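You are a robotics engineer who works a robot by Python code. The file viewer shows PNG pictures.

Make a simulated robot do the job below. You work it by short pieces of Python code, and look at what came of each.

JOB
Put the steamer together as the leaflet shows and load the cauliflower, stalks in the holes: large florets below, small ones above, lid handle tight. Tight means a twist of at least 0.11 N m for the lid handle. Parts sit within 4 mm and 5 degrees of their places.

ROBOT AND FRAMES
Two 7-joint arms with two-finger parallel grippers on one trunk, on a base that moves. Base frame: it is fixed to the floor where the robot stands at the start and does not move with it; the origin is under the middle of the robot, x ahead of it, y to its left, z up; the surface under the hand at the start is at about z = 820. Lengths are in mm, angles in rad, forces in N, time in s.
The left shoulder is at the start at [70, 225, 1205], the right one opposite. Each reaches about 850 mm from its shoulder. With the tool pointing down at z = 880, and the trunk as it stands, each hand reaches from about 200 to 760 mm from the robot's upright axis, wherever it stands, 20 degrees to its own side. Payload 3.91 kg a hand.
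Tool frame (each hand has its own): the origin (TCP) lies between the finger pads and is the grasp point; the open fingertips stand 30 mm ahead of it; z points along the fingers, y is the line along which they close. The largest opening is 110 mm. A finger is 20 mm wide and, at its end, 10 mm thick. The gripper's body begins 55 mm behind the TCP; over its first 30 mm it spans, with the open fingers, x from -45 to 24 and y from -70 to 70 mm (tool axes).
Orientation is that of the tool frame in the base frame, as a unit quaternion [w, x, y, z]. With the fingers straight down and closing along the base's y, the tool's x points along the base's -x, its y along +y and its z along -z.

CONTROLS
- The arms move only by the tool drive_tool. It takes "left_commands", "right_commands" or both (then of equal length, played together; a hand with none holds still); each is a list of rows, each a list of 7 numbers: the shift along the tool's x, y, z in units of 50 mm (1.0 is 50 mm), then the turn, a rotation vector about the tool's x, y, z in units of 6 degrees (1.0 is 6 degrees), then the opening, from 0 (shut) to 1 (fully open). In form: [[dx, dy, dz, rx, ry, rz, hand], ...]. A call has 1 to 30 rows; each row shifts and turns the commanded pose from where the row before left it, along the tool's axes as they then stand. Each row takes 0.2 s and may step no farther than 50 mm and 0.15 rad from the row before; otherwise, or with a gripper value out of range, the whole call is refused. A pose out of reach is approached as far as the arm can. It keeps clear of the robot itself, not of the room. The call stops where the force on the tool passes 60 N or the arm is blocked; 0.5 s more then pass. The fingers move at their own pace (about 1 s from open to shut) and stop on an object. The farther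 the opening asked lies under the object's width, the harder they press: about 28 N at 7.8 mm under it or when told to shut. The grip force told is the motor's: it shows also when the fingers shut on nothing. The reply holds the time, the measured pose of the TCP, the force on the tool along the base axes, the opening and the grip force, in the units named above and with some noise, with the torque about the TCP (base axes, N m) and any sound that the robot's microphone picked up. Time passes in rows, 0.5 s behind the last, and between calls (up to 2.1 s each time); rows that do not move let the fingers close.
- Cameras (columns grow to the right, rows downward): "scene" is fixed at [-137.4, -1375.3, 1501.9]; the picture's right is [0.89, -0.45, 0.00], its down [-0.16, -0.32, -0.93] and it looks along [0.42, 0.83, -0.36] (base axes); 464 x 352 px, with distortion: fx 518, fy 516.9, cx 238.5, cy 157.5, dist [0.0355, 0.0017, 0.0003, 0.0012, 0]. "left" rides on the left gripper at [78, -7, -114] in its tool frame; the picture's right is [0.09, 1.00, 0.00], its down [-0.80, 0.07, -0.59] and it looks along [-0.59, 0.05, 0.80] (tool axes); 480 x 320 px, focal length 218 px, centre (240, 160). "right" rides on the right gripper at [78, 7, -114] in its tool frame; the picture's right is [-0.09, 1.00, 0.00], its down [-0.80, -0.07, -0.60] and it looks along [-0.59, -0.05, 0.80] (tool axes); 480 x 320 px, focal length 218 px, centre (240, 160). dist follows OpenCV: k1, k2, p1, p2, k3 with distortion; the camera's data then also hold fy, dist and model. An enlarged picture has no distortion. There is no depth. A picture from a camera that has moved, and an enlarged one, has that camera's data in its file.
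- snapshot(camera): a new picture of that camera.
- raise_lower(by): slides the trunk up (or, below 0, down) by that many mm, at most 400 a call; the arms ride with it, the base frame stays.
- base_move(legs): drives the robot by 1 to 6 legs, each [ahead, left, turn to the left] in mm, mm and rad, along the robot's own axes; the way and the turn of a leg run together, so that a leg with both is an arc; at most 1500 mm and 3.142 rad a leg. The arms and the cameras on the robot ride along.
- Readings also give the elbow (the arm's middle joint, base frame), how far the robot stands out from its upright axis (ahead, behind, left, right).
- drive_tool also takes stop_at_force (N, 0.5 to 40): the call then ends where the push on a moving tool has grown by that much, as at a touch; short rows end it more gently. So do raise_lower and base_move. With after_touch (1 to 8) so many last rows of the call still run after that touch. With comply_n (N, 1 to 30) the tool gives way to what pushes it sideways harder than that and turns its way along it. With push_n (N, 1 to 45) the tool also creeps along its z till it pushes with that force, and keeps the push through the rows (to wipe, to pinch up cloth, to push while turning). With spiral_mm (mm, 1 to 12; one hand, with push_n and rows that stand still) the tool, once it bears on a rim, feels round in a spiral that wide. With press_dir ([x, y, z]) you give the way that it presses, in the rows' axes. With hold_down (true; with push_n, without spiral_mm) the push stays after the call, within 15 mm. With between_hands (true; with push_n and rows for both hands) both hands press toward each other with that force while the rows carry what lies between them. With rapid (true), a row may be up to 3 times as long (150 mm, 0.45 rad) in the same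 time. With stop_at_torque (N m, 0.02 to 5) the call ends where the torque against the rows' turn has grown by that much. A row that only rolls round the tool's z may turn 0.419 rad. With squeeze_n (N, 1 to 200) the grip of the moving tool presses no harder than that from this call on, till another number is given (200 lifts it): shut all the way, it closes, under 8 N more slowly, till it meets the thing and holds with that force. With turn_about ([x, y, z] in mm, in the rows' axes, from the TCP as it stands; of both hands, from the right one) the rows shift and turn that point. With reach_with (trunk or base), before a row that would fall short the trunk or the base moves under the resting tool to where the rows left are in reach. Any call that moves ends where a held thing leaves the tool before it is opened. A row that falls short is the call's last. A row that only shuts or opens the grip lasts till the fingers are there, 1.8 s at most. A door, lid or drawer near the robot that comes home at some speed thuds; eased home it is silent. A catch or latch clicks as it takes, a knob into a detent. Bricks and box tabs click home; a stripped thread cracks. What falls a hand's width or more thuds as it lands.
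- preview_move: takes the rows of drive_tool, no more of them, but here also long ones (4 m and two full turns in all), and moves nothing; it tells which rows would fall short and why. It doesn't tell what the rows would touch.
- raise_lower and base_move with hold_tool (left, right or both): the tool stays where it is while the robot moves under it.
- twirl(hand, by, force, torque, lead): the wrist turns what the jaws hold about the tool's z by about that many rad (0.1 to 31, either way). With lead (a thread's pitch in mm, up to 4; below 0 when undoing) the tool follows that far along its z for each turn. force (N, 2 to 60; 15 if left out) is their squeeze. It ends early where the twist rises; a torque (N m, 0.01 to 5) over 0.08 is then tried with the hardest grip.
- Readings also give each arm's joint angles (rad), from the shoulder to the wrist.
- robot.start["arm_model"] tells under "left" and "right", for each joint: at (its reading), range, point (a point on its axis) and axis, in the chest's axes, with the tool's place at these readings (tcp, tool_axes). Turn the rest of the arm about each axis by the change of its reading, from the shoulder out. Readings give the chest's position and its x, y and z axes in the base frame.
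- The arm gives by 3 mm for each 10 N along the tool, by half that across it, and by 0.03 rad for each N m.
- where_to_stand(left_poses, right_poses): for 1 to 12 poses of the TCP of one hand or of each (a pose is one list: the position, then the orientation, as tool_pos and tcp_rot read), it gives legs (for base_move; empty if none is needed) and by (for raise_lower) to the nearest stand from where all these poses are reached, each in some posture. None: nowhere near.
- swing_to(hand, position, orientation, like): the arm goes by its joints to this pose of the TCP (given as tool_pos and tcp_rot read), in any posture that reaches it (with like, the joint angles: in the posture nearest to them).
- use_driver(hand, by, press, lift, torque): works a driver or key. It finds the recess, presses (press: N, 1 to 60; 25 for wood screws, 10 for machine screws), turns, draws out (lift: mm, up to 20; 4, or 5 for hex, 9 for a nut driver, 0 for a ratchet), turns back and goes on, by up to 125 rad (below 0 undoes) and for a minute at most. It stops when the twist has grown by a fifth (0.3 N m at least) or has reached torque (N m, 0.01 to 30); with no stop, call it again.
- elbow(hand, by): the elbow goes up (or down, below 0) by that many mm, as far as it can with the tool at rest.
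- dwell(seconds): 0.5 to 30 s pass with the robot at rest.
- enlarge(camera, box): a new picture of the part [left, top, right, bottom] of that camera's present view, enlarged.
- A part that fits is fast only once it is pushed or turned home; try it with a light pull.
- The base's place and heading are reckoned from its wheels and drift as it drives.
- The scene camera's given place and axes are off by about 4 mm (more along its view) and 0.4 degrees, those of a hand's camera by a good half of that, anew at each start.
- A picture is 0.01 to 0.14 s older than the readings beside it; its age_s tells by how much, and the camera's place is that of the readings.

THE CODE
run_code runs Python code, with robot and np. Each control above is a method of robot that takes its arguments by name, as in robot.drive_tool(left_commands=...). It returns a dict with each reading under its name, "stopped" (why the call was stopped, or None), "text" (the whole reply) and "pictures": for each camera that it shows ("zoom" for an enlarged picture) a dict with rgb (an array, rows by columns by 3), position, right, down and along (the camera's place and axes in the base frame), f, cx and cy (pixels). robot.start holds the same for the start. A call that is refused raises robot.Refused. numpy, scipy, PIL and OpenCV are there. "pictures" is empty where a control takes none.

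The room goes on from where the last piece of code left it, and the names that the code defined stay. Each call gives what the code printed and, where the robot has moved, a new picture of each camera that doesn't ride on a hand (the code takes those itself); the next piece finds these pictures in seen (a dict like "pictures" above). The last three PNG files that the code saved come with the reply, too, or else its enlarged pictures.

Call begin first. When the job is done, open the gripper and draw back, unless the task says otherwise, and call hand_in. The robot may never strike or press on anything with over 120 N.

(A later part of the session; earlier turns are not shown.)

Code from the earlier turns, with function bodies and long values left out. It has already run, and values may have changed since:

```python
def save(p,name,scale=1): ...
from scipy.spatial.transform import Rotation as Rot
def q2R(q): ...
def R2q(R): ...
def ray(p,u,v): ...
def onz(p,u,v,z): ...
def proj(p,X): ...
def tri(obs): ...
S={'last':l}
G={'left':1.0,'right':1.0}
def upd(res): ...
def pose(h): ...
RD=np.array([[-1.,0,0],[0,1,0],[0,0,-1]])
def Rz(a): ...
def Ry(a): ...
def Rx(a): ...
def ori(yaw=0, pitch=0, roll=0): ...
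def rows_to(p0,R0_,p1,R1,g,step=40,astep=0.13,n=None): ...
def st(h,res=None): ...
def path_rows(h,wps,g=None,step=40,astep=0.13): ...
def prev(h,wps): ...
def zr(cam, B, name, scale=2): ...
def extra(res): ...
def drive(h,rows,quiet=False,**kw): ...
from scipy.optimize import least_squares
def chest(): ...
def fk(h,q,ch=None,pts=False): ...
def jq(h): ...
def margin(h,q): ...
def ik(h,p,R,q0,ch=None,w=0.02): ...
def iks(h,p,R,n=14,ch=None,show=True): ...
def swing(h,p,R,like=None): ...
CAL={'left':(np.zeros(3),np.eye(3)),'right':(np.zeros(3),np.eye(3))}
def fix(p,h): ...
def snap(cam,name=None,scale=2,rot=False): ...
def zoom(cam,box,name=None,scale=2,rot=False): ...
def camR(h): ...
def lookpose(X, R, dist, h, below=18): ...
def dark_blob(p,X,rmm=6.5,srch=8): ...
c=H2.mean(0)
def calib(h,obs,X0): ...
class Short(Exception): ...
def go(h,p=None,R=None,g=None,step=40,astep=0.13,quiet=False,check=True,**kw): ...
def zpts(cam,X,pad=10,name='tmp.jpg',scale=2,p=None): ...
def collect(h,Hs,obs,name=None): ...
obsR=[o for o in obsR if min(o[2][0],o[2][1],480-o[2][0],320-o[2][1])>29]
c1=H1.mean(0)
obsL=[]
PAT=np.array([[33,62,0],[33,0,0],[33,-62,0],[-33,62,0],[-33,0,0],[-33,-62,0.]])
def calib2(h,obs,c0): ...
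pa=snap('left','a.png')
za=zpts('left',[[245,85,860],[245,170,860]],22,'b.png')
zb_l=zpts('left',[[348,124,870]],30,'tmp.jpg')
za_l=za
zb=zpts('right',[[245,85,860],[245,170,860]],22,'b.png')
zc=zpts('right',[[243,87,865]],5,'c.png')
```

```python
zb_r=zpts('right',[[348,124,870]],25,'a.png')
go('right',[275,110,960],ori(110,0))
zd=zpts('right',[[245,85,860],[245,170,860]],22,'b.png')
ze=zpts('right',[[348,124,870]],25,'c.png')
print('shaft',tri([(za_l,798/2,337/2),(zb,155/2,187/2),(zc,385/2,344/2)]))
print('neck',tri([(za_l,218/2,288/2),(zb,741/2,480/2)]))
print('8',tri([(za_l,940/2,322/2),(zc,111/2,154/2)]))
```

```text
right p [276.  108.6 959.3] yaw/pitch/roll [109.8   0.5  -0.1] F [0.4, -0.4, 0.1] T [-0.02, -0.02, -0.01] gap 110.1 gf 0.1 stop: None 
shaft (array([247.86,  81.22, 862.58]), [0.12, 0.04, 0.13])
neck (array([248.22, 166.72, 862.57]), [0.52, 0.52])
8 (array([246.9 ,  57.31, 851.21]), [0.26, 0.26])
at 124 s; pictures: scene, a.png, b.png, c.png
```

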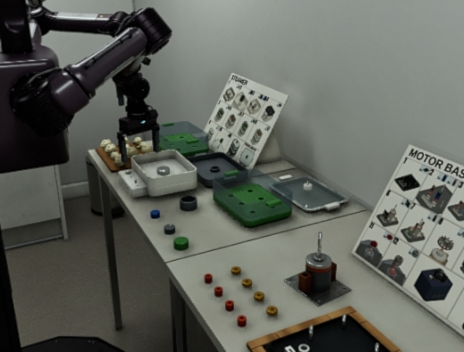

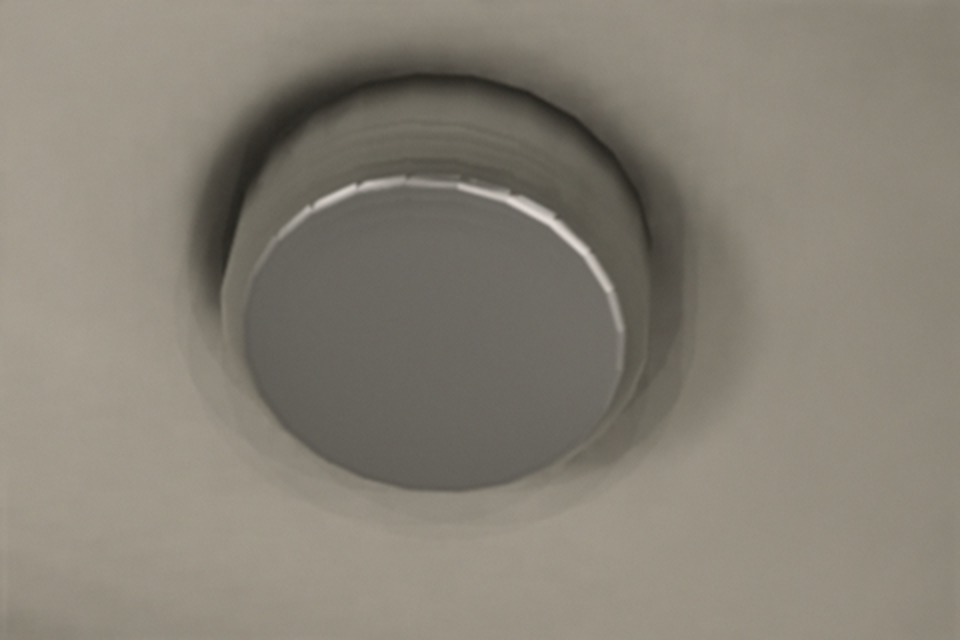

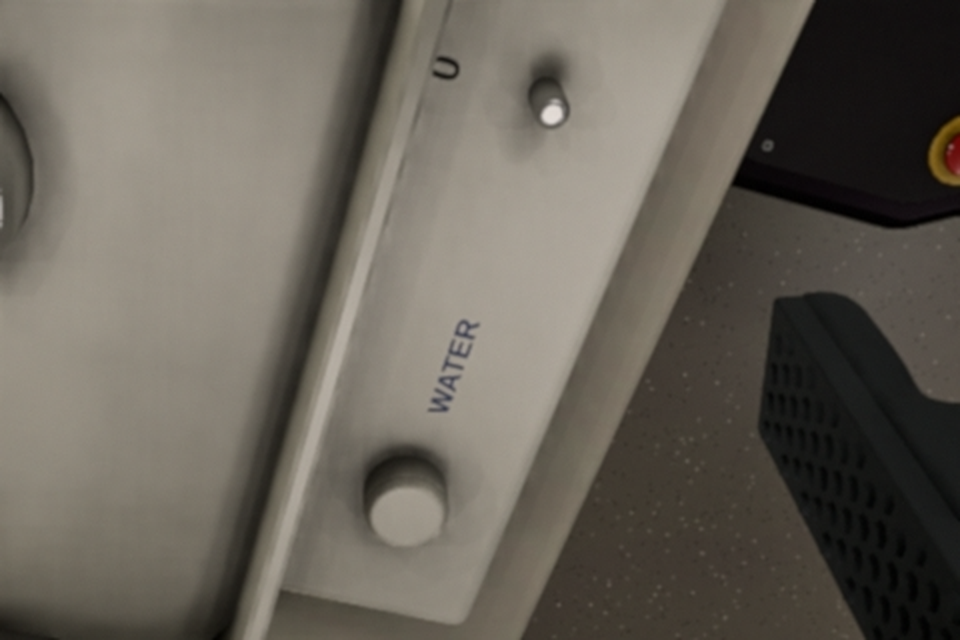

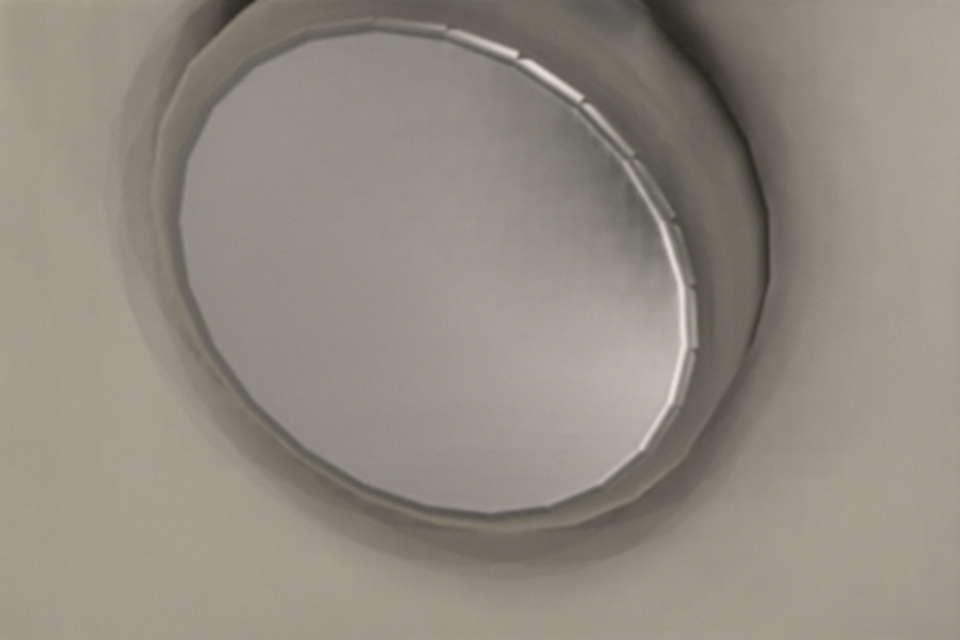

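```python
def circfit(views,x0,z=None):
    def f(x):
        r=[]
        for p,pts in views:
            for u,v in pts:
                P=onz(p,u/2,v/2,x[2] if z is None else z); r.append(np.hypot(*(P[:2]-x[:2]))-x[3])
        return np.array(r+[(x[2]-x0[2])*1e-3])
    s=least_squares(f,np.array(x0,float)); x=s.x.copy()
    if z is not None: x[2]=z
    return x,round(float(np.sqrt(np.mean(s.fun**2))),2)
print('boss',circfit([(zb_r,[(246,325),(430,188),(618,345),(440,491),(300,440),(560,245)]),(ze,[(182,220),(378,31),(680,310),(490,511),(250,395),(580,110)]),(zb_l,[(336,260),(510,76),(696,270),(520,468)])],[348,124,870,18]))
print('shaft',tri([(zd,551/2,114/2),(zb,155/2,187/2),(zc,385/2,344/2)]))
print('neck',tri([(zd,406/2,515/2),(zb,741/2,480/2)]))
print('neck r',circfit([(zb,[(686,490),(795,470),(735,535),(745,425)])],[248,166,862.5,8],862.5))
print('shaft r',circfit([(zc,[(347,345),(426,345),(386,386)])],[248,81,862.5,3],861))
print('0',tri([(zd,446/2,68/2),(zc,312/2,537/2)]))
go('right',[300,-60,1000],ori(120))
go('right',[290,-130,935],ori(90))
pc=snap('right','a.png')
zr1=zpts('right',[[352,-86,848]],30,'b.png')
zk1=zpts('right',[[250,-199,835],[245,-95,835]],18,'c.png')
```

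```text
boss (array([351.82, 121.04, 871.05,  17.79]), 0.59)
shaft (array([247.06,  81.34, 866.46]), [0.3, 0.22, 0.08])
neck (array([247.35, 165.96, 865.54]), [0.11, 0.11])
neck r (array([248.24, 167.27, 862.5 ,   7.49]), 0.14)
shaft r (array([248.14,  81.47, 861.  ,   3.  ]), 0.0)
0 (array([264.81,  81.53, 856.89]), [0.12, 0.12])
right p [ 299.4  -61.1 1001.6] yaw/pitch/roll [119.7  -0.4   0.2] F [-0.2, 0.3, -0.7] T [-0.01, -0.01, 0.03] gap 110.1 gf 0.1 stop: None 
right p [ 292.1 -129.1  936.7] yaw/pitch/roll [90.3 -0.   0. ] F [-0.2, -0.6, 0.3] T [0.04, -0.02, -0.01] gap 110.1 gf 0.0 stop: None
at 128 s; pictures: scene, a.png, b.png, c.png
```

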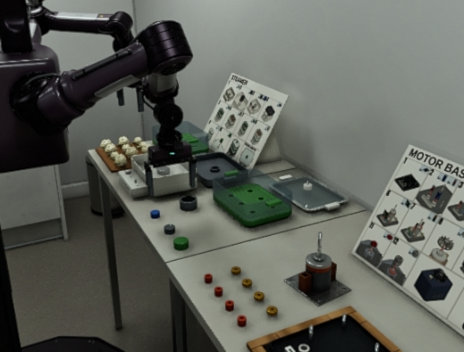

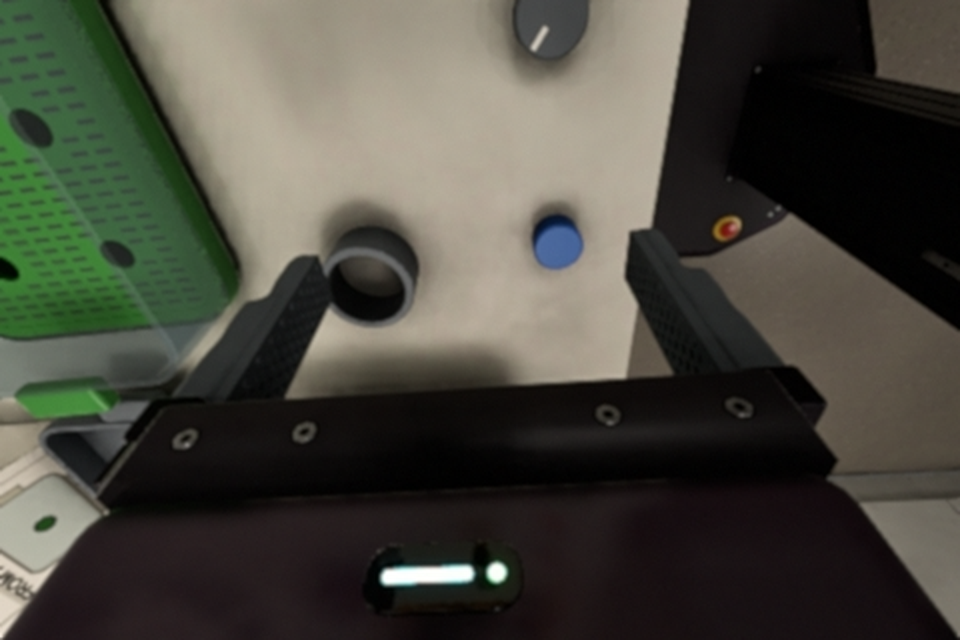

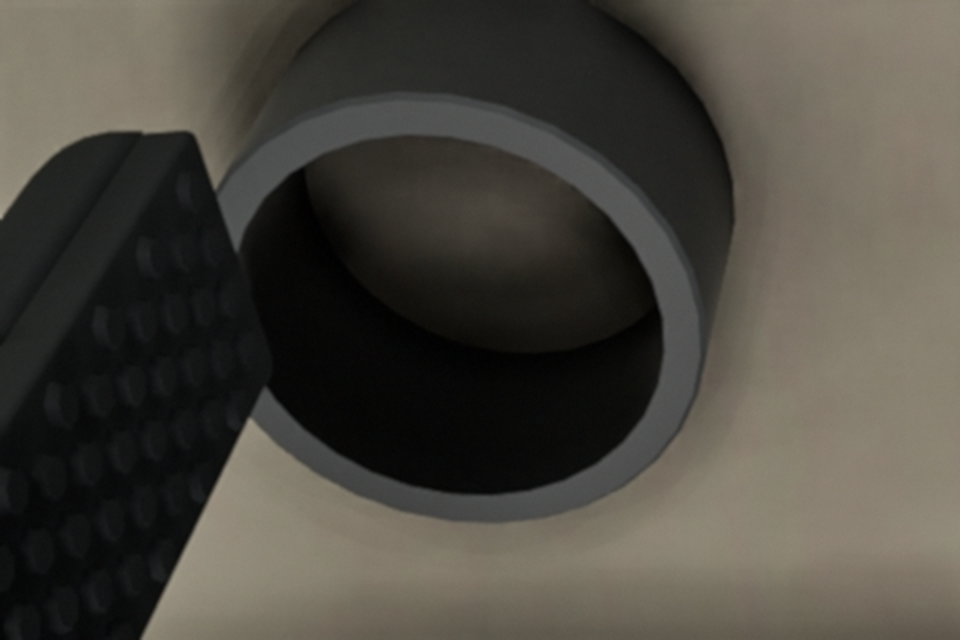

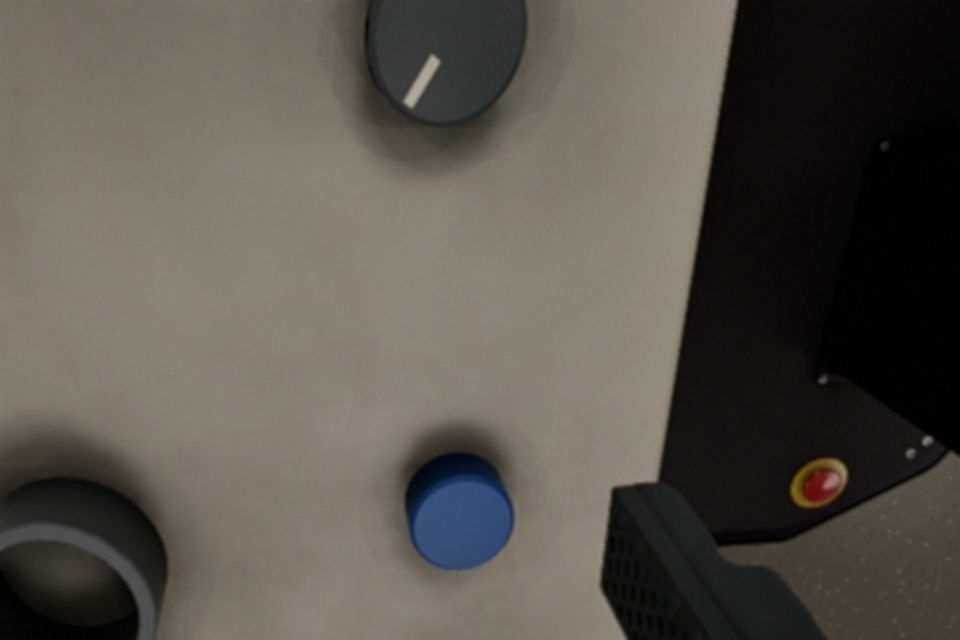

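```python
go('right',[290,-150,925],ori(175))
zr2=zpts('right',[[352,-86,848]],32,'a.png')
zk2=zpts('right',[[250,-199,835],[245,-95,835]],18,'b.png')
go('right',[330,-190,875],ori(120),g=0.0)
drive('right',[[0,0,0,0,0,0,0]])
def touch(h,d,f=4,step=4,**kw):
    p,R=pose(h); return drive(h,rows_to(p,R,p+np.array(d,float),R,G[h],step),stop_at_force=f,**kw)
res=touch('right',[0,0,-32],3,2)
print(res['text'])
res=upd(robot.dwell(seconds=0.6)); st('right')
go('right',[330,-190,920],ori(120),g=1.0)
```

```text
right p [ 287.1 -148.7  922.8] yaw/pitch/roll [175.1  -0.1  -0. ] F [0.4, -0.7, 0.8] T [-0.01, 0.0, -0.04] gap 110.1 gf 0.0 stop: None 
right p [ 331.7 -189.9  875.6] yaw/pitch/roll [120.   -0.2  -0.1] F [-0.4, 0.2, -0.2] T [-0.04, -0.01, -0.01] gap 0.1 gf 14.8 stop: None 
right p [ 331.8 -189.8  875.4] yaw/pitch/roll [120.   -0.2  -0.1] F [-0.4, 0.6, -0.2] T [0.0, -0.03, 0.0] gap 0.1 gf 14.9 stop: None 
  >> ["stopped in row 14 (right hand): the force on the tool changed by as much as was asked; the commanded pose now lies on the row's line, as far along as the tool got"]
right p [ 330.9 -191.9  850.1] yaw/pitch/roll [120.   -0.1  -0.1] F [0.1, -1.0, 2.2] T [0.02, 0.0, -0.04] gap 0.1 gf 14.2 stop: stopped in row 14 (right hand): the force on the tool changed by as much as was asked; the commanded pose now lies on the row's line, as far along as the tool got 
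clock: 137.2
left_tool_pos: [327.2, 374.1, 1043.0]
left_tcp_rot: [0.001, 0.988, 0.157, 0.008]
left_wrist_force: [0.5, -0.7, 0.2]
left_torque: [-0.01, 0.02, -0.01]
left_finger_gap: 110.1
left_grasp_force: 0.0
left_joint angles: [2.66, 1.14, -2.552, 1.95, -1.47, 0.363, -0.634]
left_elbow: [55.7, 493.1, 1320.1]
right_tool_pos: [330.9, -191.9, 850.1]
right_tcp_rot: [0.0, 0.866, -0.5, 0.001]
right_wrist_force: [0.1, -1.0, 2.2]
right_torque: [0.02, 0.0, -0.04]
right_finger_gap: 0.1
right_grasp_force: 14.2
right_joint angles: [1.812, 0.733, -2.196, 1.953, -1.077, -0.007, 0.639]
right_elbow: [208.2, -415.9, 1250.3]
right joints allow a turn about the tool's z of: [2.443, -3.665]
trunk travel left (down, up): [-702.0, 238.0]
robot x, y, heading: [-91.5, 1.0, 0.003]
stands out: [516.0, 265.0, 572.0, 490.0]
chest position: [-86.8, 1.2, 1206.6]
chest axes: [[1.0, -0.0003, -0.0036], [0.0003, 1.0, -0.0007], [0.0036, 0.0007, 1.0]]
stopped in row 14 (right hand): the force on the tool changed by as much as was asked; the commanded pose now lies on the row's line, as far along as the tool got
right p [ 331.  -191.9  850.1] yaw/pitch/roll [120.2  -0.2   0.1] F [-1.8, 0.5, 1.1] T [0.0, 0.07, 0.03] gap 0.1 gf 15.0 stop: None 
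right p [ 329.4 -190.9  921.1] yaw/pitch/roll [119.6   0.4  -0.3] F [-0.7, -0.1, 1.1] T [0.0, 0.01, 0.01] gap 109.9 gf 0.1 stop: None
at 139 s; pictures: scene, a.png, b.png
```

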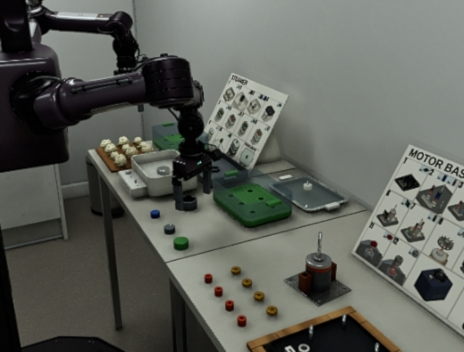

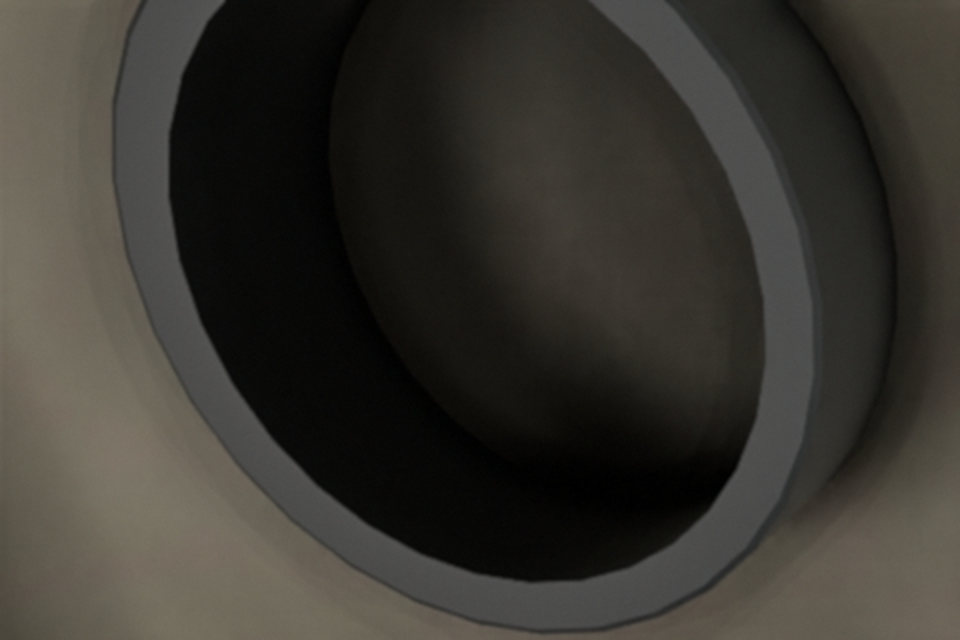

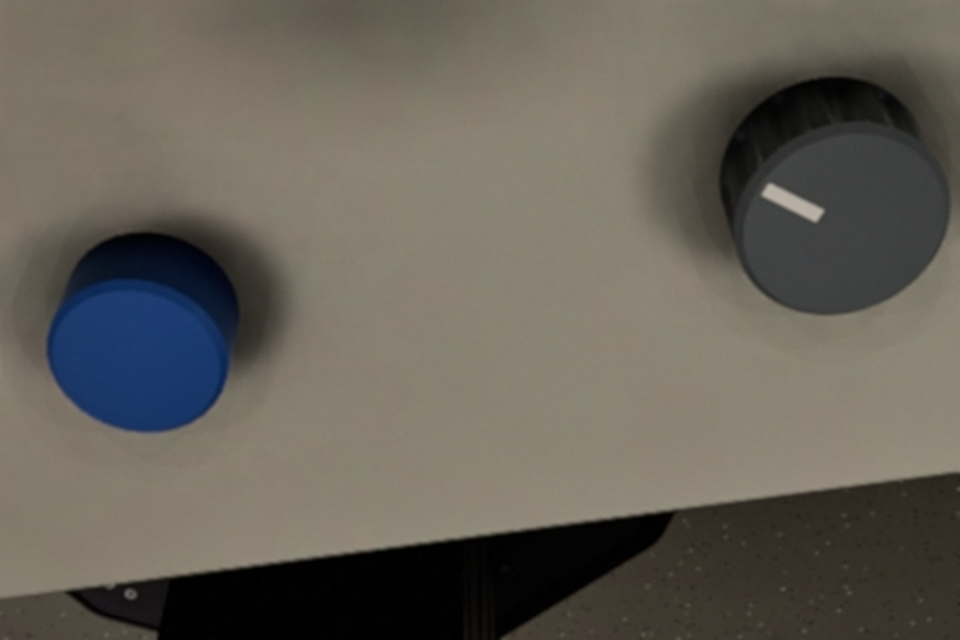

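```python
ring_in=circfit([(zr1,[(243,230),(420,135),(600,212),(663,350),(600,460),(480,494),(320,440)]),(zr2,[(170,160),(205,335),(330,493),(540,581),(700,520),(765,340),(700,125)])],[352,-86,848,20]); print('ring in',ring_in)
print('ring out',circfit([(zr1,[(490,521),(330,480),(660,455)]),(zr2,[(113,150),(190,397),(360,572),(560,632)])],[352,-86,848,24],ring_in[0][2]))
print('ring bottom inner',circfit([(zr1,[(305,180),(370,290),(530,352),(640,322)]),(zr2,[(330,150),(360,295),(440,410)])],[352,-86,820,20]))
blue=circfit([(zk1,[(410,515),(460,472),(512,520),(462,569)]),(zk2,[(52,350),(130,287),(222,365),(148,431)])],[245,-95,837,11]); print('blue',blue)
knob=circfit([(zk1,[(373,45),(440,123),(524,30),(500,95)]),(zk2,[(743,230),(860,133),(945,210),(830,313)])],[250,-199,837,13]); print('knob',knob)
for z_,a,b in [(zk1,(408,106),(436,58)),(zk2,(766,189),(821,216))]:
    A=onz(z_,a[0]/2,a[1]/2,knob[0][2]); B=onz(z_,b[0]/2,b[1]/2,knob[0][2]); print(A,B,np.degrees(np.arctan2(*(A-B)[1::-1])))
```

```text
ring in (array([354.43, -88.14, 851.08,  21.2 ]), 0.16)
ring out (array([354.22, -88.  , 851.08,  24.84]), 0.16)
ring bottom inner (array([353.8 , -88.53, 823.84,  21.67]), 0.15)
blue (array([250.86, -98.67, 837.97,  12.83]), 0.55)
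knob (array([ 256.04, -200.18,  839.74,   13.79]), 0.15)
[ 263.65 -189.92  839.74] [ 258.36 -197.22  839.74] 54.02608966245625
[ 263.51 -190.11  839.74] [ 258.17 -197.25  839.74] 53.20584292771016
at 139 s; pictures: none, as the robot has not moved
```

```python
def settle(h,p,R,tol=0.6,n=3):
    for i in range(n):
        p0,R0_=pose(h); e=np.linalg.norm(p0-p); a=np.degrees(np.linalg.norm(Rot.from_matrix(R0_.T@R).as_rotvec()))
        if e<tol and a<0.4: break
        drive(h,rows_to(p0,R0_,p,R,G[h],10,0.05)+[[0,0,0,0,0,0,G[h]]],quiet=True)
    st(h)
def fine(h,p,R,g=None,step=30,tol=0.6,astep=0.13):
    p=np.array(p,float); go(h,p,R,g,step=step,quiet=True,astep=astep); settle(h,p,R,tol)
def grip(h,mm,**kw):
    return drive(h,[[0,0,0,0,0,0,float(np.clip(mm/110,0,1))]],**kw)
R=ori(160)
go('right',[354.3,-88.1,910],R,g=75/110)
fine('right',[354.3,-88.1,857],R,step=15)
grip('right',0)
p=snap('right','a.png')
```

```text
right p [356.2 -87.8 906.5] yaw/pitch/roll [160.4   0.3   0.4] F [-0.3, 0.0, -0.1] T [0.0, 0.03, 0.0] gap 74.9 gf 0.1 stop: None 
right p [354.4 -86.5 858.4] yaw/pitch/roll [159.9  -0.5  -0.1] F [0.2, -0.1, -1.2] T [-0.03, 0.03, -0.01] gap 74.9 gf 0.0 stop: None 
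right p [354.9 -87.1 857.7] yaw/pitch/roll [160.3  -0.3  -0.3] F [0.3, 0.3, -0.1] T [0.0, 0.04, -0.02] gap 51.0 gf 28.1 stop: None
at 145 s; pictures: scene, a.png
```

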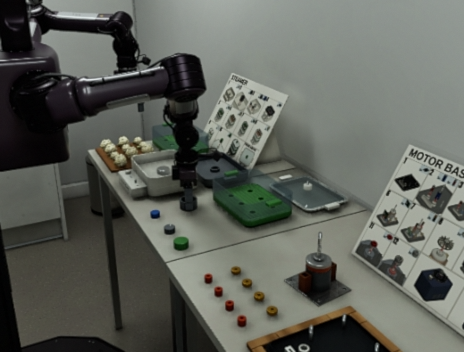

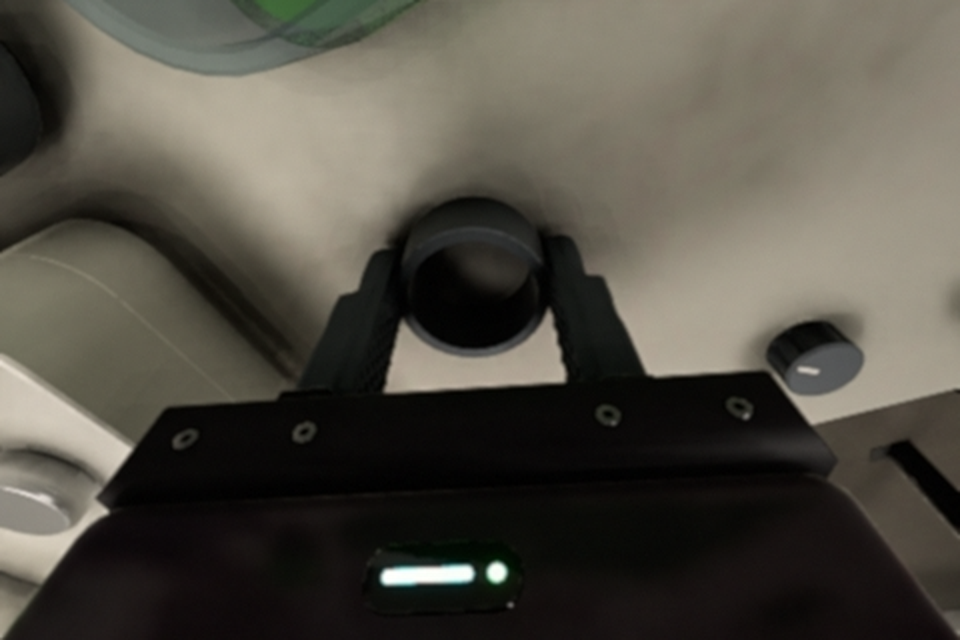

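```python
go('right',[354.3,-88.1,950],R,step=25)
go('right',[351.8,121,950],R)
fine('right',[351.8,121,925],R,step=15)
upd(robot.dwell(seconds=0.5)); st('right')
pp,RR=pose('right')
zh=zpts('right',[pp+[0,0,-8],[351.8,121,871]],42,'a.png')
```

```text
right p [355.9 -88.5 950.4] yaw/pitch/roll [159.9  -0.    0.1] F [0.3, -0.2, 0.1] T [0.02, 0.0, 0.01] gap 51.0 gf 28.1 stop: None 
right p [351.9 119.9 949.3] yaw/pitch/roll [159.9  -0.    0. ] F [-1.3, -1.3, 0.2] T [0.0, 0.0, 0.0] gap 51.0 gf 28.1 stop: None 
right p [351.9 120.2 924.9] yaw/pitch/roll [159.7   0.2   0.4] F [-0.1, -0.3, 0.3] T [-0.01, 0.01, 0.0] gap 51.0 gf 27.8 stop: None 
right p [351.8 120.4 925. ] yaw/pitch/roll [159.7   0.2   0.4] F [0.2, -0.5, -0.4] T [-0.01, -0.01, -0.02] gap 51.0 gf 27.7 stop: None
at 152 s; pictures: scene, a.png
```

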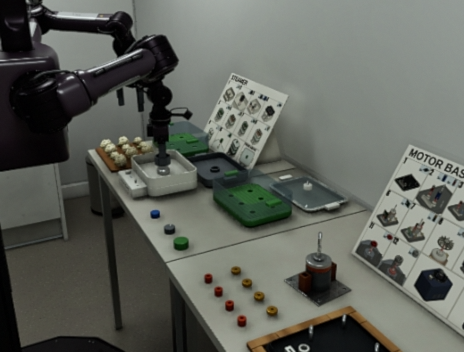

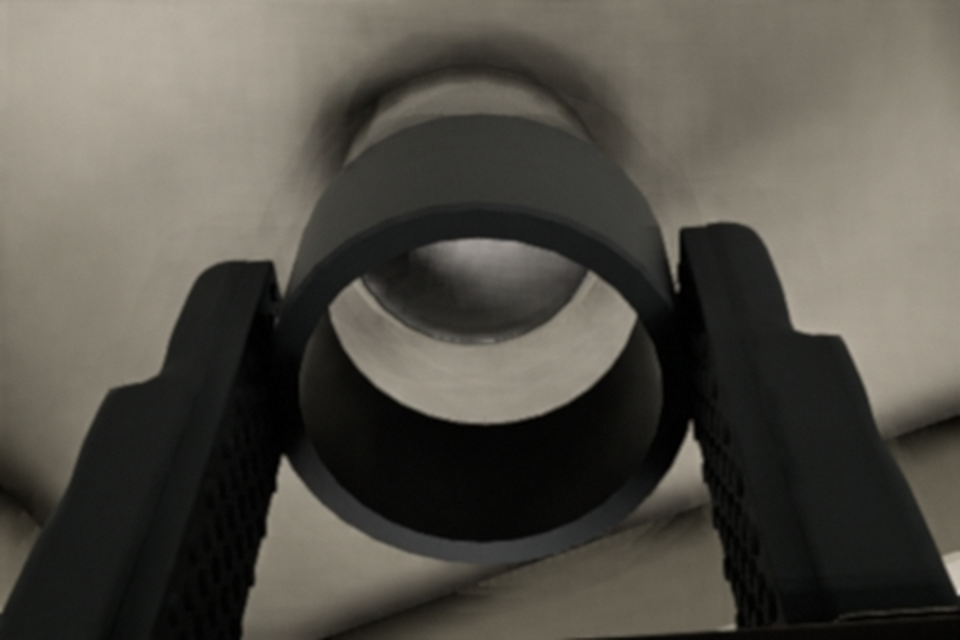

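```python
def circfit_r(p,pts,x0,r):
    def f(x): return np.array([np.hypot(*(onz(p,u/2,v/2,x[2])[:2]-x[:2]))-r for u,v in pts])
    s=least_squares(f,np.array(x0,float)); return s.x,round(float(np.sqrt(np.mean(s.fun**2))),2)
top=[(299,385),(329,305),(400,252),(480,237),(570,258),(638,317),(662,390),(600,505),(490,541),(370,500)]
print('ring top',circfit_r(zh,top,[352,121,917],21.4), circfit([(zh,top)],[352,121,917,21],917))
bot=[(329,310),(370,380),(490,425),(590,388),(637,320)]
print('ring bottom',circfit_r(zh,bot,[352,121,888],21.4),circfit([(zh,bot)],[352,121,888,21],887.3))
print('boss',circfit([(zh,[(365,278),(400,317),(475,341),(550,315),(585,272)])],[352,121,871,18],871))
print(pp)
```

```text
ring top (array([352.15, 120.14, 916.77]), 0.34) (array([352.29, 120.07, 917.  ,  21.35]), 0.32)
ring bottom (array([351.97, 119.88, 890.77]), 0.07) (array([350.24, 120.71, 887.3 ,  21.91]), 0.07)
boss (array([351.79, 121.82, 871.  ,  17.95]), 0.06)
[351.8 120.4 925. ]
at 152 s; pictures: none, as the robot has not moved
```

```python
fine('right',[351.5,121.7,914],R,step=8)
res=touch('right',[0,0,-30],5,2)
zh=zpts('right',[pose('right')[0]+[0,0,-8],[351.8,121,871]],42,'a.png')
```

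```text
right p [350.8 120.5 915.3] yaw/pitch/roll [159.9   0.2  -0.3] F [0.1, -0.1, -0.4] T [0.01, -0.01, 0.01] gap 51.0 gf 27.3 stop: None 
  >> ["stopped in row 13 (right hand): the force on the tool changed by as much as was asked; the commanded pose now lies on the row's line, as far along as the tool got"]
right p [352.3 121.  893.2] yaw/pitch/roll [159.8  -0.2  -0.6] F [2.2, 2.4, -0.7] T [0.05, -0.08, 0.0] gap 51.0 gf 28.5 stop: stopped in row 13 (right hand): the force on the tool changed by as much as was asked; the commanded pose now lies on the row's line, as far along as the tool got
at 158 s; pictures: scene, a.png
```

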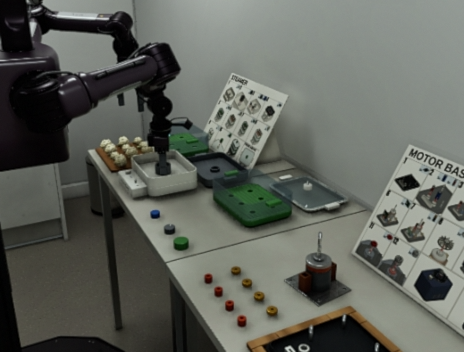

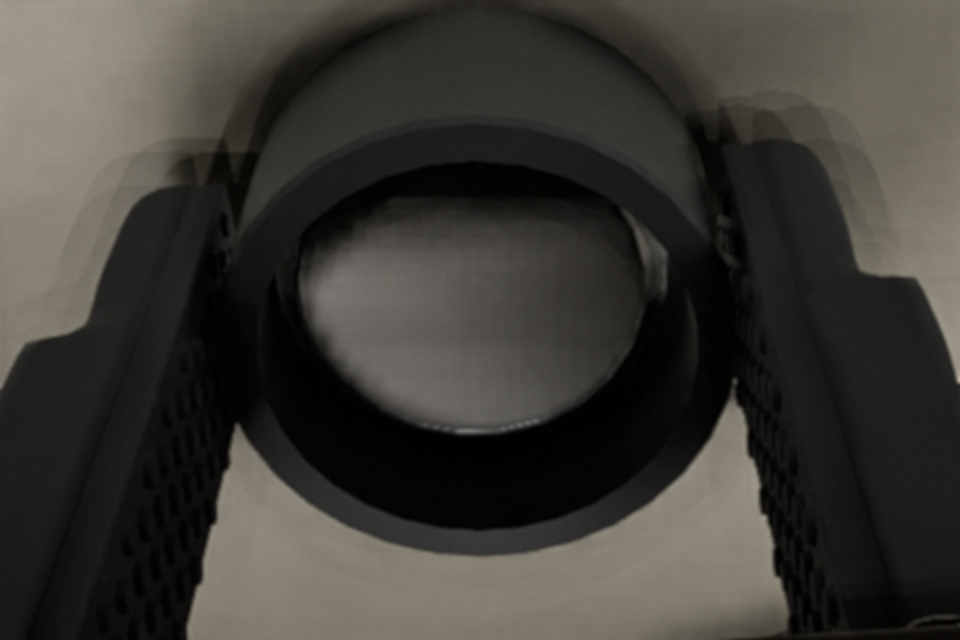

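```python
def hold_rows(h,n): return [[0,0,0,0,0,0,G[h]]]*n
res=drive('right',hold_rows('right',8),push_n=14)
res=drive('right',hold_rows('right',6),push_n=22)
print(res['text'])
```

```text
right p [352.2 121.2 893. ] yaw/pitch/roll [160.   -0.3  -0.3] F [3.3, 1.5, 13.2] T [-0.27, -0.06, -0.06] gap 51.0 gf 27.9 stop: None 
right p [352.2 121.3 892.8] yaw/pitch/roll [160.   -0.3  -0.3] F [1.6, 1.2, 22.5] T [-0.31, -0.01, -0.03] gap 51.0 gf 27.8 stop: None 
clock: 161.0
left_tool_pos: [326.2, 373.3, 1043.7]
left_tcp_rot: [0.001, 0.988, 0.157, 0.008]
left_wrist_force: [0.6, 0.6, 0.3]
left_mean force: [0.15, 0.17, -0.08]
left_torque: [0.0, 0.02, 0.0]
left_finger_gap: 110.1
left_grasp_force: 0.1
left_joint angles: [2.655, 1.136, -2.552, 1.951, -1.464, 0.363, -0.627]
left_elbow: [57.7, 491.6, 1319.9]
right_tool_pos: [352.2, 121.3, 892.8]
right_tcp_rot: [-0.002, 0.985, -0.174, 0.003]
right_wrist_force: [1.6, 1.2, 22.5]
right_mean force: [2.78, 1.04, 20.8]
right_torque: [-0.31, -0.01, -0.03]
right_finger_gap: 51.0
right_grasp_force: 27.8
right_joint angles: [1.777, -0.227, -2.011, 1.297, -1.145, 0.312, 0.326]
right_elbow: [263.7, -138.7, 1259.2]
right joints allow a turn about the tool's z of: [2.793, -1.571]
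trunk travel left (down, up): [-704.0, 236.0]
robot x, y, heading: [-91.5, 1.1, 0.003]
stands out: [539.0, 265.0, 574.0, 289.0]
chest position: [-88.2, 3.4, 1208.8]
chest axes: [[1.0, -0.0002, -0.0019], [0.0002, 1.0, -0.0021], [0.0019, 0.0021, 1.0]]
at 161 s; pictures: scene
```

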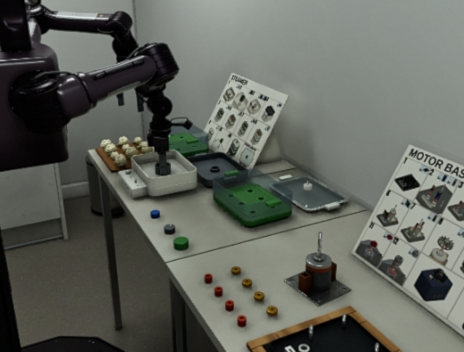

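```python
grip('right',72)
p,_=pose('right'); go('right',[p[0],p[1],960],R,step=25)
zpts('right',[[351.8,121,871]],40,'a.png')
go('right',[300,-100,960],ori(190))
Rk=ori(233.6)
go('right',[256,-200.2,895],Rk,g=55/110)
upd(robot.dwell(seconds=0.5))
zk=zpts('right',[[256,-200.2,835]],25,'b.png')
```

```text
right p [351.2 121.9 893.1] yaw/pitch/roll [160.   -0.2  -0.2] F [0.3, 0.6, -0.5] T [0.01, 0.01, -0.04] gap 72.0 gf 0.0 stop: None 
right p [349.9 118.5 953.7] yaw/pitch/roll [160.    0.4  -0.2] F [-0.4, -0.5, 0.0] T [0.01, 0.0, -0.01] gap 72.0 gf 0.0 stop: None 
right p [303.3 -96.4 954.2] yaw/pitch/roll [-169.8    0.1   -0.2] F [-0.5, 0.5, 0.1] T [0.01, 0.02, 0.03] gap 72.0 gf 0.0 stop: None 
right p [ 252.7 -202.4  896.7] yaw/pitch/roll [-126.5   -0.     0. ] F [0.9, 0.2, -0.4] T [0.01, 0.02, 0.0] gap 55.0 gf 0.1 stop: None
at 168 s; pictures: scene, a.png, b.png
```

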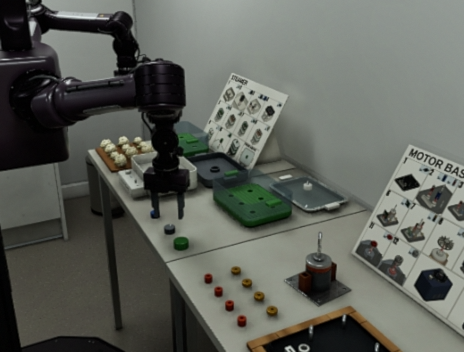

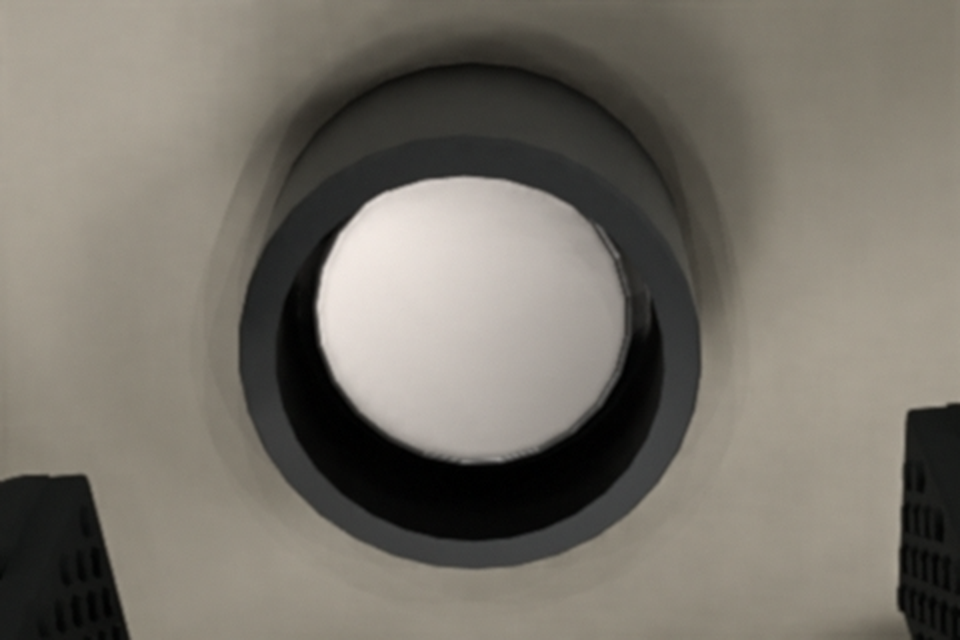

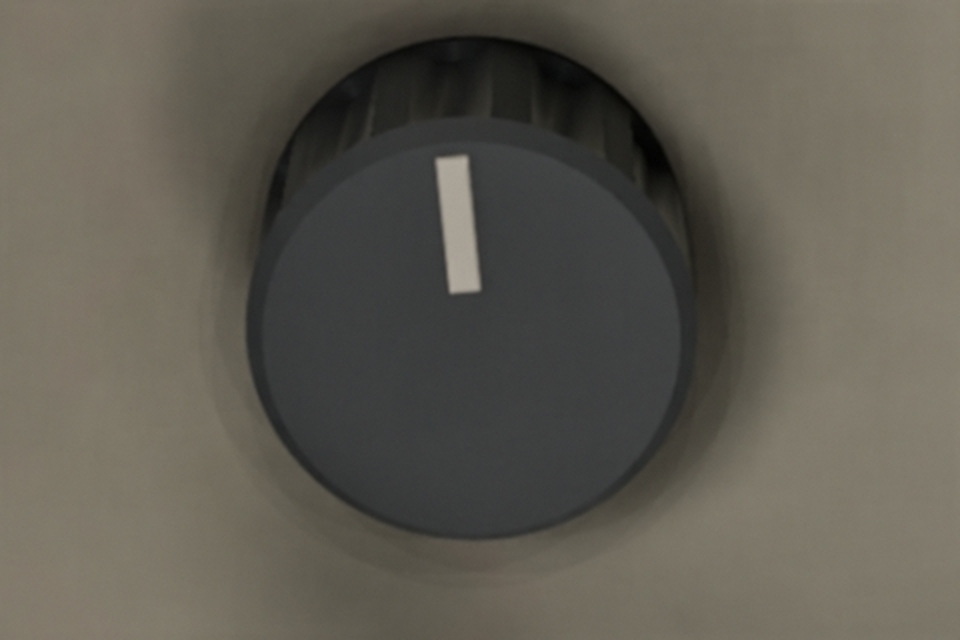

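```python
kp=[(263,330),(310,205),(470,141),(620,200),(680,330),(620,480),(478,536),(330,480)]
kn=circfit([(zk,kp),(zk1,[(373,45),(440,123),(524,30),(500,95)]),(zk2,[(743,230),(860,133),(945,210),(830,313)])],[256,-200,839,13]); print(kn)
kn2=circfit([(zk,kp)],[256,-200,839,13],kn[0][2]); print(kn2)
A=onz(zk,452/2,156/2,kn[0][2]); B=onz(zk,465/2,292/2,kn[0][2]); print(np.degrees(np.arctan2(*(A-B)[1::-1])))
def settle(h,p,R,tol=0.6,n=4):
    upd(robot.dwell(seconds=0.5))
    for i in range(n):
        p0,R0_=pose(h); e=np.linalg.norm(p0-p); a=np.degrees(np.linalg.norm(Rot.from_matrix(R0_.T@R).as_rotvec()))
        if e<tol and a<0.45: break
        k=1.0 if e>2.5 else 0.7
        R1=R0_@Rot.from_rotvec(Rot.from_matrix(R0_.T@R).as_rotvec()*k).as_matrix()
        drive(h,rows_to(p0,R0_,p0+(p-p0)*k,R1,G[h],10,0.05)+hold_rows(h,2),quiet=True)
        if VERB: print('   ',pose(h)[0]-p)
    st(h)
VERB=True
fine('right',[kn2[0][0],kn2[0][1],853],Rk,step=12)
```

```text
(array([ 255.61, -199.96,  838.59,   13.77]), 0.28)
(array([ 255.51, -199.7 ,  838.59,   13.72]), 0.11)
52.83202625726934
    [ 2.59  2.1  -0.1 ]
    [-3.01 -2.   -0.2 ]
    [1.29 0.2  0.4 ]
    [-0.21 -0.6   0.8 ]
right p [ 255.3 -200.3  853.8] yaw/pitch/roll [-126.5   -0.3    0.3] F [0.5, 0.5, 0.6] T [0.0, 0.02, 0.02] gap 55.0 gf 0.0 stop: None
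at 172 s; pictures: scene
```

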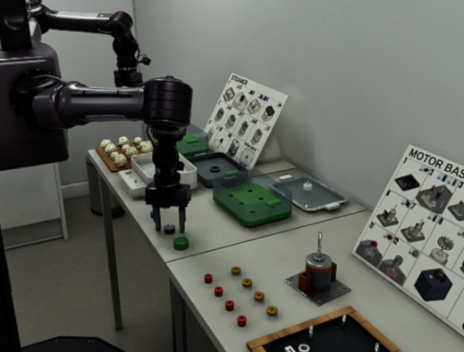

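```python
for i in range(4):
    drive('right',hold_rows('right',2),quiet=True); print(pose('right')[0], S['last']['chest position'])
CMD={h:pose(h) for h in ('left','right')}
def integ(c,rows):
    p,R=c; p=p.copy()
    for r in rows:
        p=p+R@np.array(r[:3])*50; R=R@Rot.from_rotvec(np.array(r[3:6])*np.radians(6)).as_matrix()
    return p,R
def sync(*hs):
    for h in hs or ('left','right'): CMD[h]=pose(h)
def drive(h,rows,quiet=False,**kw):
    res=None
    for i in range(0,len(rows),30):
        res=upd(robot.drive_tool(**{h+'_commands':rows[i:i+30]},**kw))
        e=[x for x in extra(res) if 'joints allow' not in x]
        if e: print('  >>',[x[:230] for x in e])
        bad=res['stopped'] or any('out of reach' in x for x in e)
        if bad or any(k in kw for k in ('push_n','comply_n','turn_about','reach_with')): sync(h)
        else: CMD[h]=integ(CMD[h],rows[i:i+30])
        if bad: break
    G[h]=rows[-1][6]
    if not quiet or res['stopped']: st(h)
    return res
def st(h,res=None):
    d=res or S['last']; p=np.array(d[h+'_tool_pos']); R=q2R(d[h+'_tcp_rot'])
    e=Rot.from_matrix(R@RD.T).as_euler('ZXY',degrees=True)
    print(h,'p',p,'ypr',np.array([e[0],-e[2],e[1]]).round(1),'F',d.get(h+'_mean force',d[h+'_wrist_force']),'T',d[h+'_torque'],'gap',d[h+'_finger_gap'],'gf',d[h+'_grasp_force'],'STOP' if d.get('stopped') else '')
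def path_rows(h,wps,g=None,step=40,astep=0.13):
    p,R=CMD[h]; rows=[]; g=G[h] if g is None else g
    for w in wps:
        p1,R1=w; R1=R if R1 is None else R1; p1=p if p1 is None else np.array(p1,float)
        rows+=rows_to(p,R,p1,R1,g,step,astep); p,R=p1,R1
    return rows
def settle(h,p,R,tol=0.7,n=3):
    for i in range(n+1):
        drive(h,hold_rows(h,2),quiet=True)
        p0,R0_=pose(h); e=np.linalg.norm(p0-p); rv=Rot.from_matrix(R0_.T@R).as_rotvec(); a=np.degrees(np.linalg.norm(rv))
        if VERB: print('   ',p0-p,round(a,2))
        if (e<tol and a<0.5) or i==n: break
        k=0.6
        drive(h,rows_to(p0,R0_,p0+(p-p0)*k,R0_@Rot.from_rotvec(rv*k).as_matrix(),G[h],10,0.05),quiet=True); CMD[h]=(np.array(p,float),R)
    st(h)
def touch(h,d,f=4,step=4,**kw):
    p,R=CMD[h]; return drive(h,rows_to(p,R,p+np.array(d,float),R,G[h],step),stop_at_force=f,**kw)
def swing(h,p,R,like=None):
    kw=dict(hand=h,position=[float(x) for x in p],orientation=R2q(R))
    if like is not None: kw['like']=[float(x) for x in like]
    res=upd(robot.swing_to(**kw)); print(extra(res)); st(h); print(jq(h)); CMD[h]=(np.array(p,float),R) if not res['stopped'] else pose(h); return res
fine('right',[kn2[0][0],kn2[0][1],853],Rk,step=12)
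grip('right',0)
pk0=pose('right')
go('right',[255.5,-199.7,940],Rk,step=25)
```

```text
[ 255.2 -200.2  853.3] [-87.5, 0.6, 1211.0]
[ 255.1 -200.1  853.3] [-87.5, 0.6, 1211.0]
[ 255.1 -200.1  853.3] [-87.5, 0.6, 1211.0]
[ 255.1 -200.1  853.3] [-87.5, 0.6, 1211.0]
    [0.69 1.4  0.  ] 0.61
    [-0.41  0.7   1.6 ] 0.26
    [ 0.29  0.5  -1.  ] 0.26
    [ 0.59  0.6  -0.2 ] 0.12
right p [ 256.1 -199.1  852.8] ypr [-126.4   -0.1    0.1] F [0.0, -0.19, -0.11] T [0.0, -0.01, 0.01] gap 55.0 gf 0.1 
right p [ 255.2 -198.9  853.8] ypr [-126.5    0.     0.3] F [-0.17, 0.13, 0.82] T [0.0, 0.02, -0.03] gap 29.1 gf 28.3 
right p [ 254.3 -200.2  940.4] ypr [-126.4    0.     0.3] F [0.6, -0.4, -0.3] T [0.0, -0.01, 0.01] gap 29.1 gf 28.3
at 181 s; pictures: scene
```

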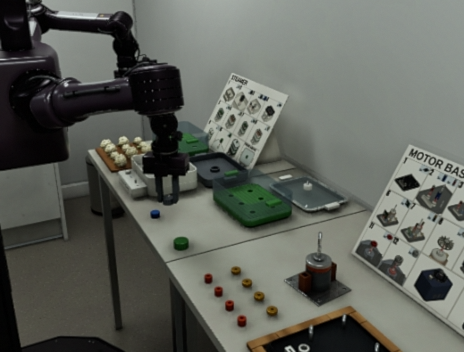

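```python
VERB=False
R=ori(180.3)
go('right',[247,0,960],R,quiet=True)
go('right',[247.1,81.3,960],R,quiet=True)
fine('right',[247.1,81.3,940],R,step=15)
pp,RR=pose('right')
zh=zpts('right',[pp+[0,0,-15],[247.1,81.3,866]],22,'a.png')
print(proj(zh,[247.1,81.3,866])*2)
```

```text
right p [247.5  81.3 940.2] ypr [-179.7   -0.2    0. ] F [-0.22, 0.17, -0.23] T [0.04, 0.04, 0.02] gap 29.1 gf 28.0 
[481.83 179.66]
at 185 s; pictures: scene, a.png
```

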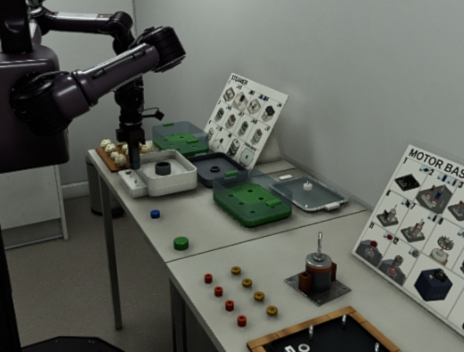

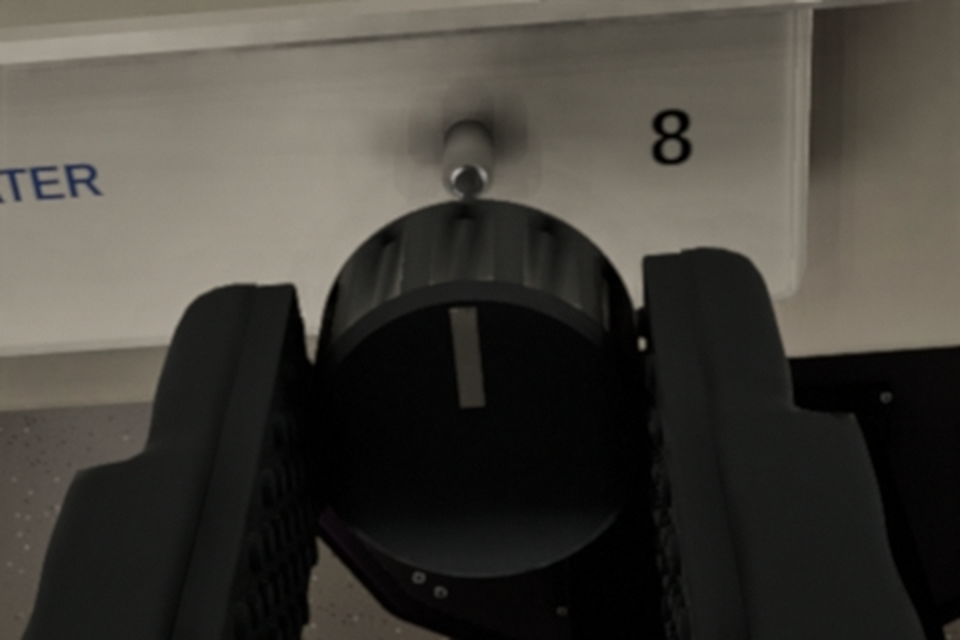

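```python
print('shaft',onz(zh,468/2,180/2,866.3), tri([(zh,468/2,180/2),(zd,551/2,114/2),(zb,155/2,187/2),(zc,385/2,344/2)]))
pts=[(340,365),(400,318),(470,301),(545,310),(600,345),(615,520),(560,562),(490,576),(410,565),(350,530)]
k3=circfit_r(zh,pts,[247,81,925],13.75); print(k3, k3[0]-pp)
print(circfit([(zh,pts)],[247,81,925,13],pp[2]-15.2))
A=onz(zh,463/2,308/2,k3[0][2]); B=onz(zh,472/2,407/2,k3[0][2]); print(A,B,np.degrees(np.arctan2(*(A-B)[1::-1])))
A=onz(zk,452/2,156/2,kn[0][2]); B=onz(zk,465/2,292/2,kn[0][2]); print(np.linalg.norm(A[:2]-kn2[0][:2]),np.linalg.norm(B[:2]-kn2[0][:2]))
```

```text
shaft [247.32  82.82 866.3 ] (array([247.12,  81.75, 865.99]), [1.09, 0.04, 0.61, 0.46])
(array([248.72,  80.93, 924.79]), 0.17) [  1.22  -0.37 -15.41]
(array([248.85,  80.92, 925.  ,  13.73]), 0.16)
[261.78  81.04 924.79] [252.64  81.17 924.79] -0.8497524072991284
12.79001683119054 3.773533170620567
at 185 s; pictures: none, as the robot has not moved
```

```python
R=ori(180.8)
fine('right',[246.0,82.8,904],R,step=10,tol=0.5)
res=touch('right',[0,0,-18],4,1.5)
zh=zpts('right',[pose('right')[0]+[0,0,-15]],35,'a.png')
zs=zpts('scene',[[247,81,866]],6,'b.png')
```

```text
right p [246.1  82.4 904.1] ypr [-179.2    0.     0.2] F [-0.41, 0.11, -0.26] T [0.01, -0.02, -0.03] gap 29.1 gf 27.8 
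  >> ["stopped in row 4 (right hand): the force on the tool changed by as much as was asked; the commanded pose now lies on the row's line, as far along as the tool got"]
right p [246.6  81.2 902. ] ypr [-179.2   -0.1    0.2] F [0.2, 1.0, 1.1] T [-0.01, 0.01, 0.0] gap 29.1 gf 28.0 STOP
at 188 s; pictures: scene, a.png, b.png
```

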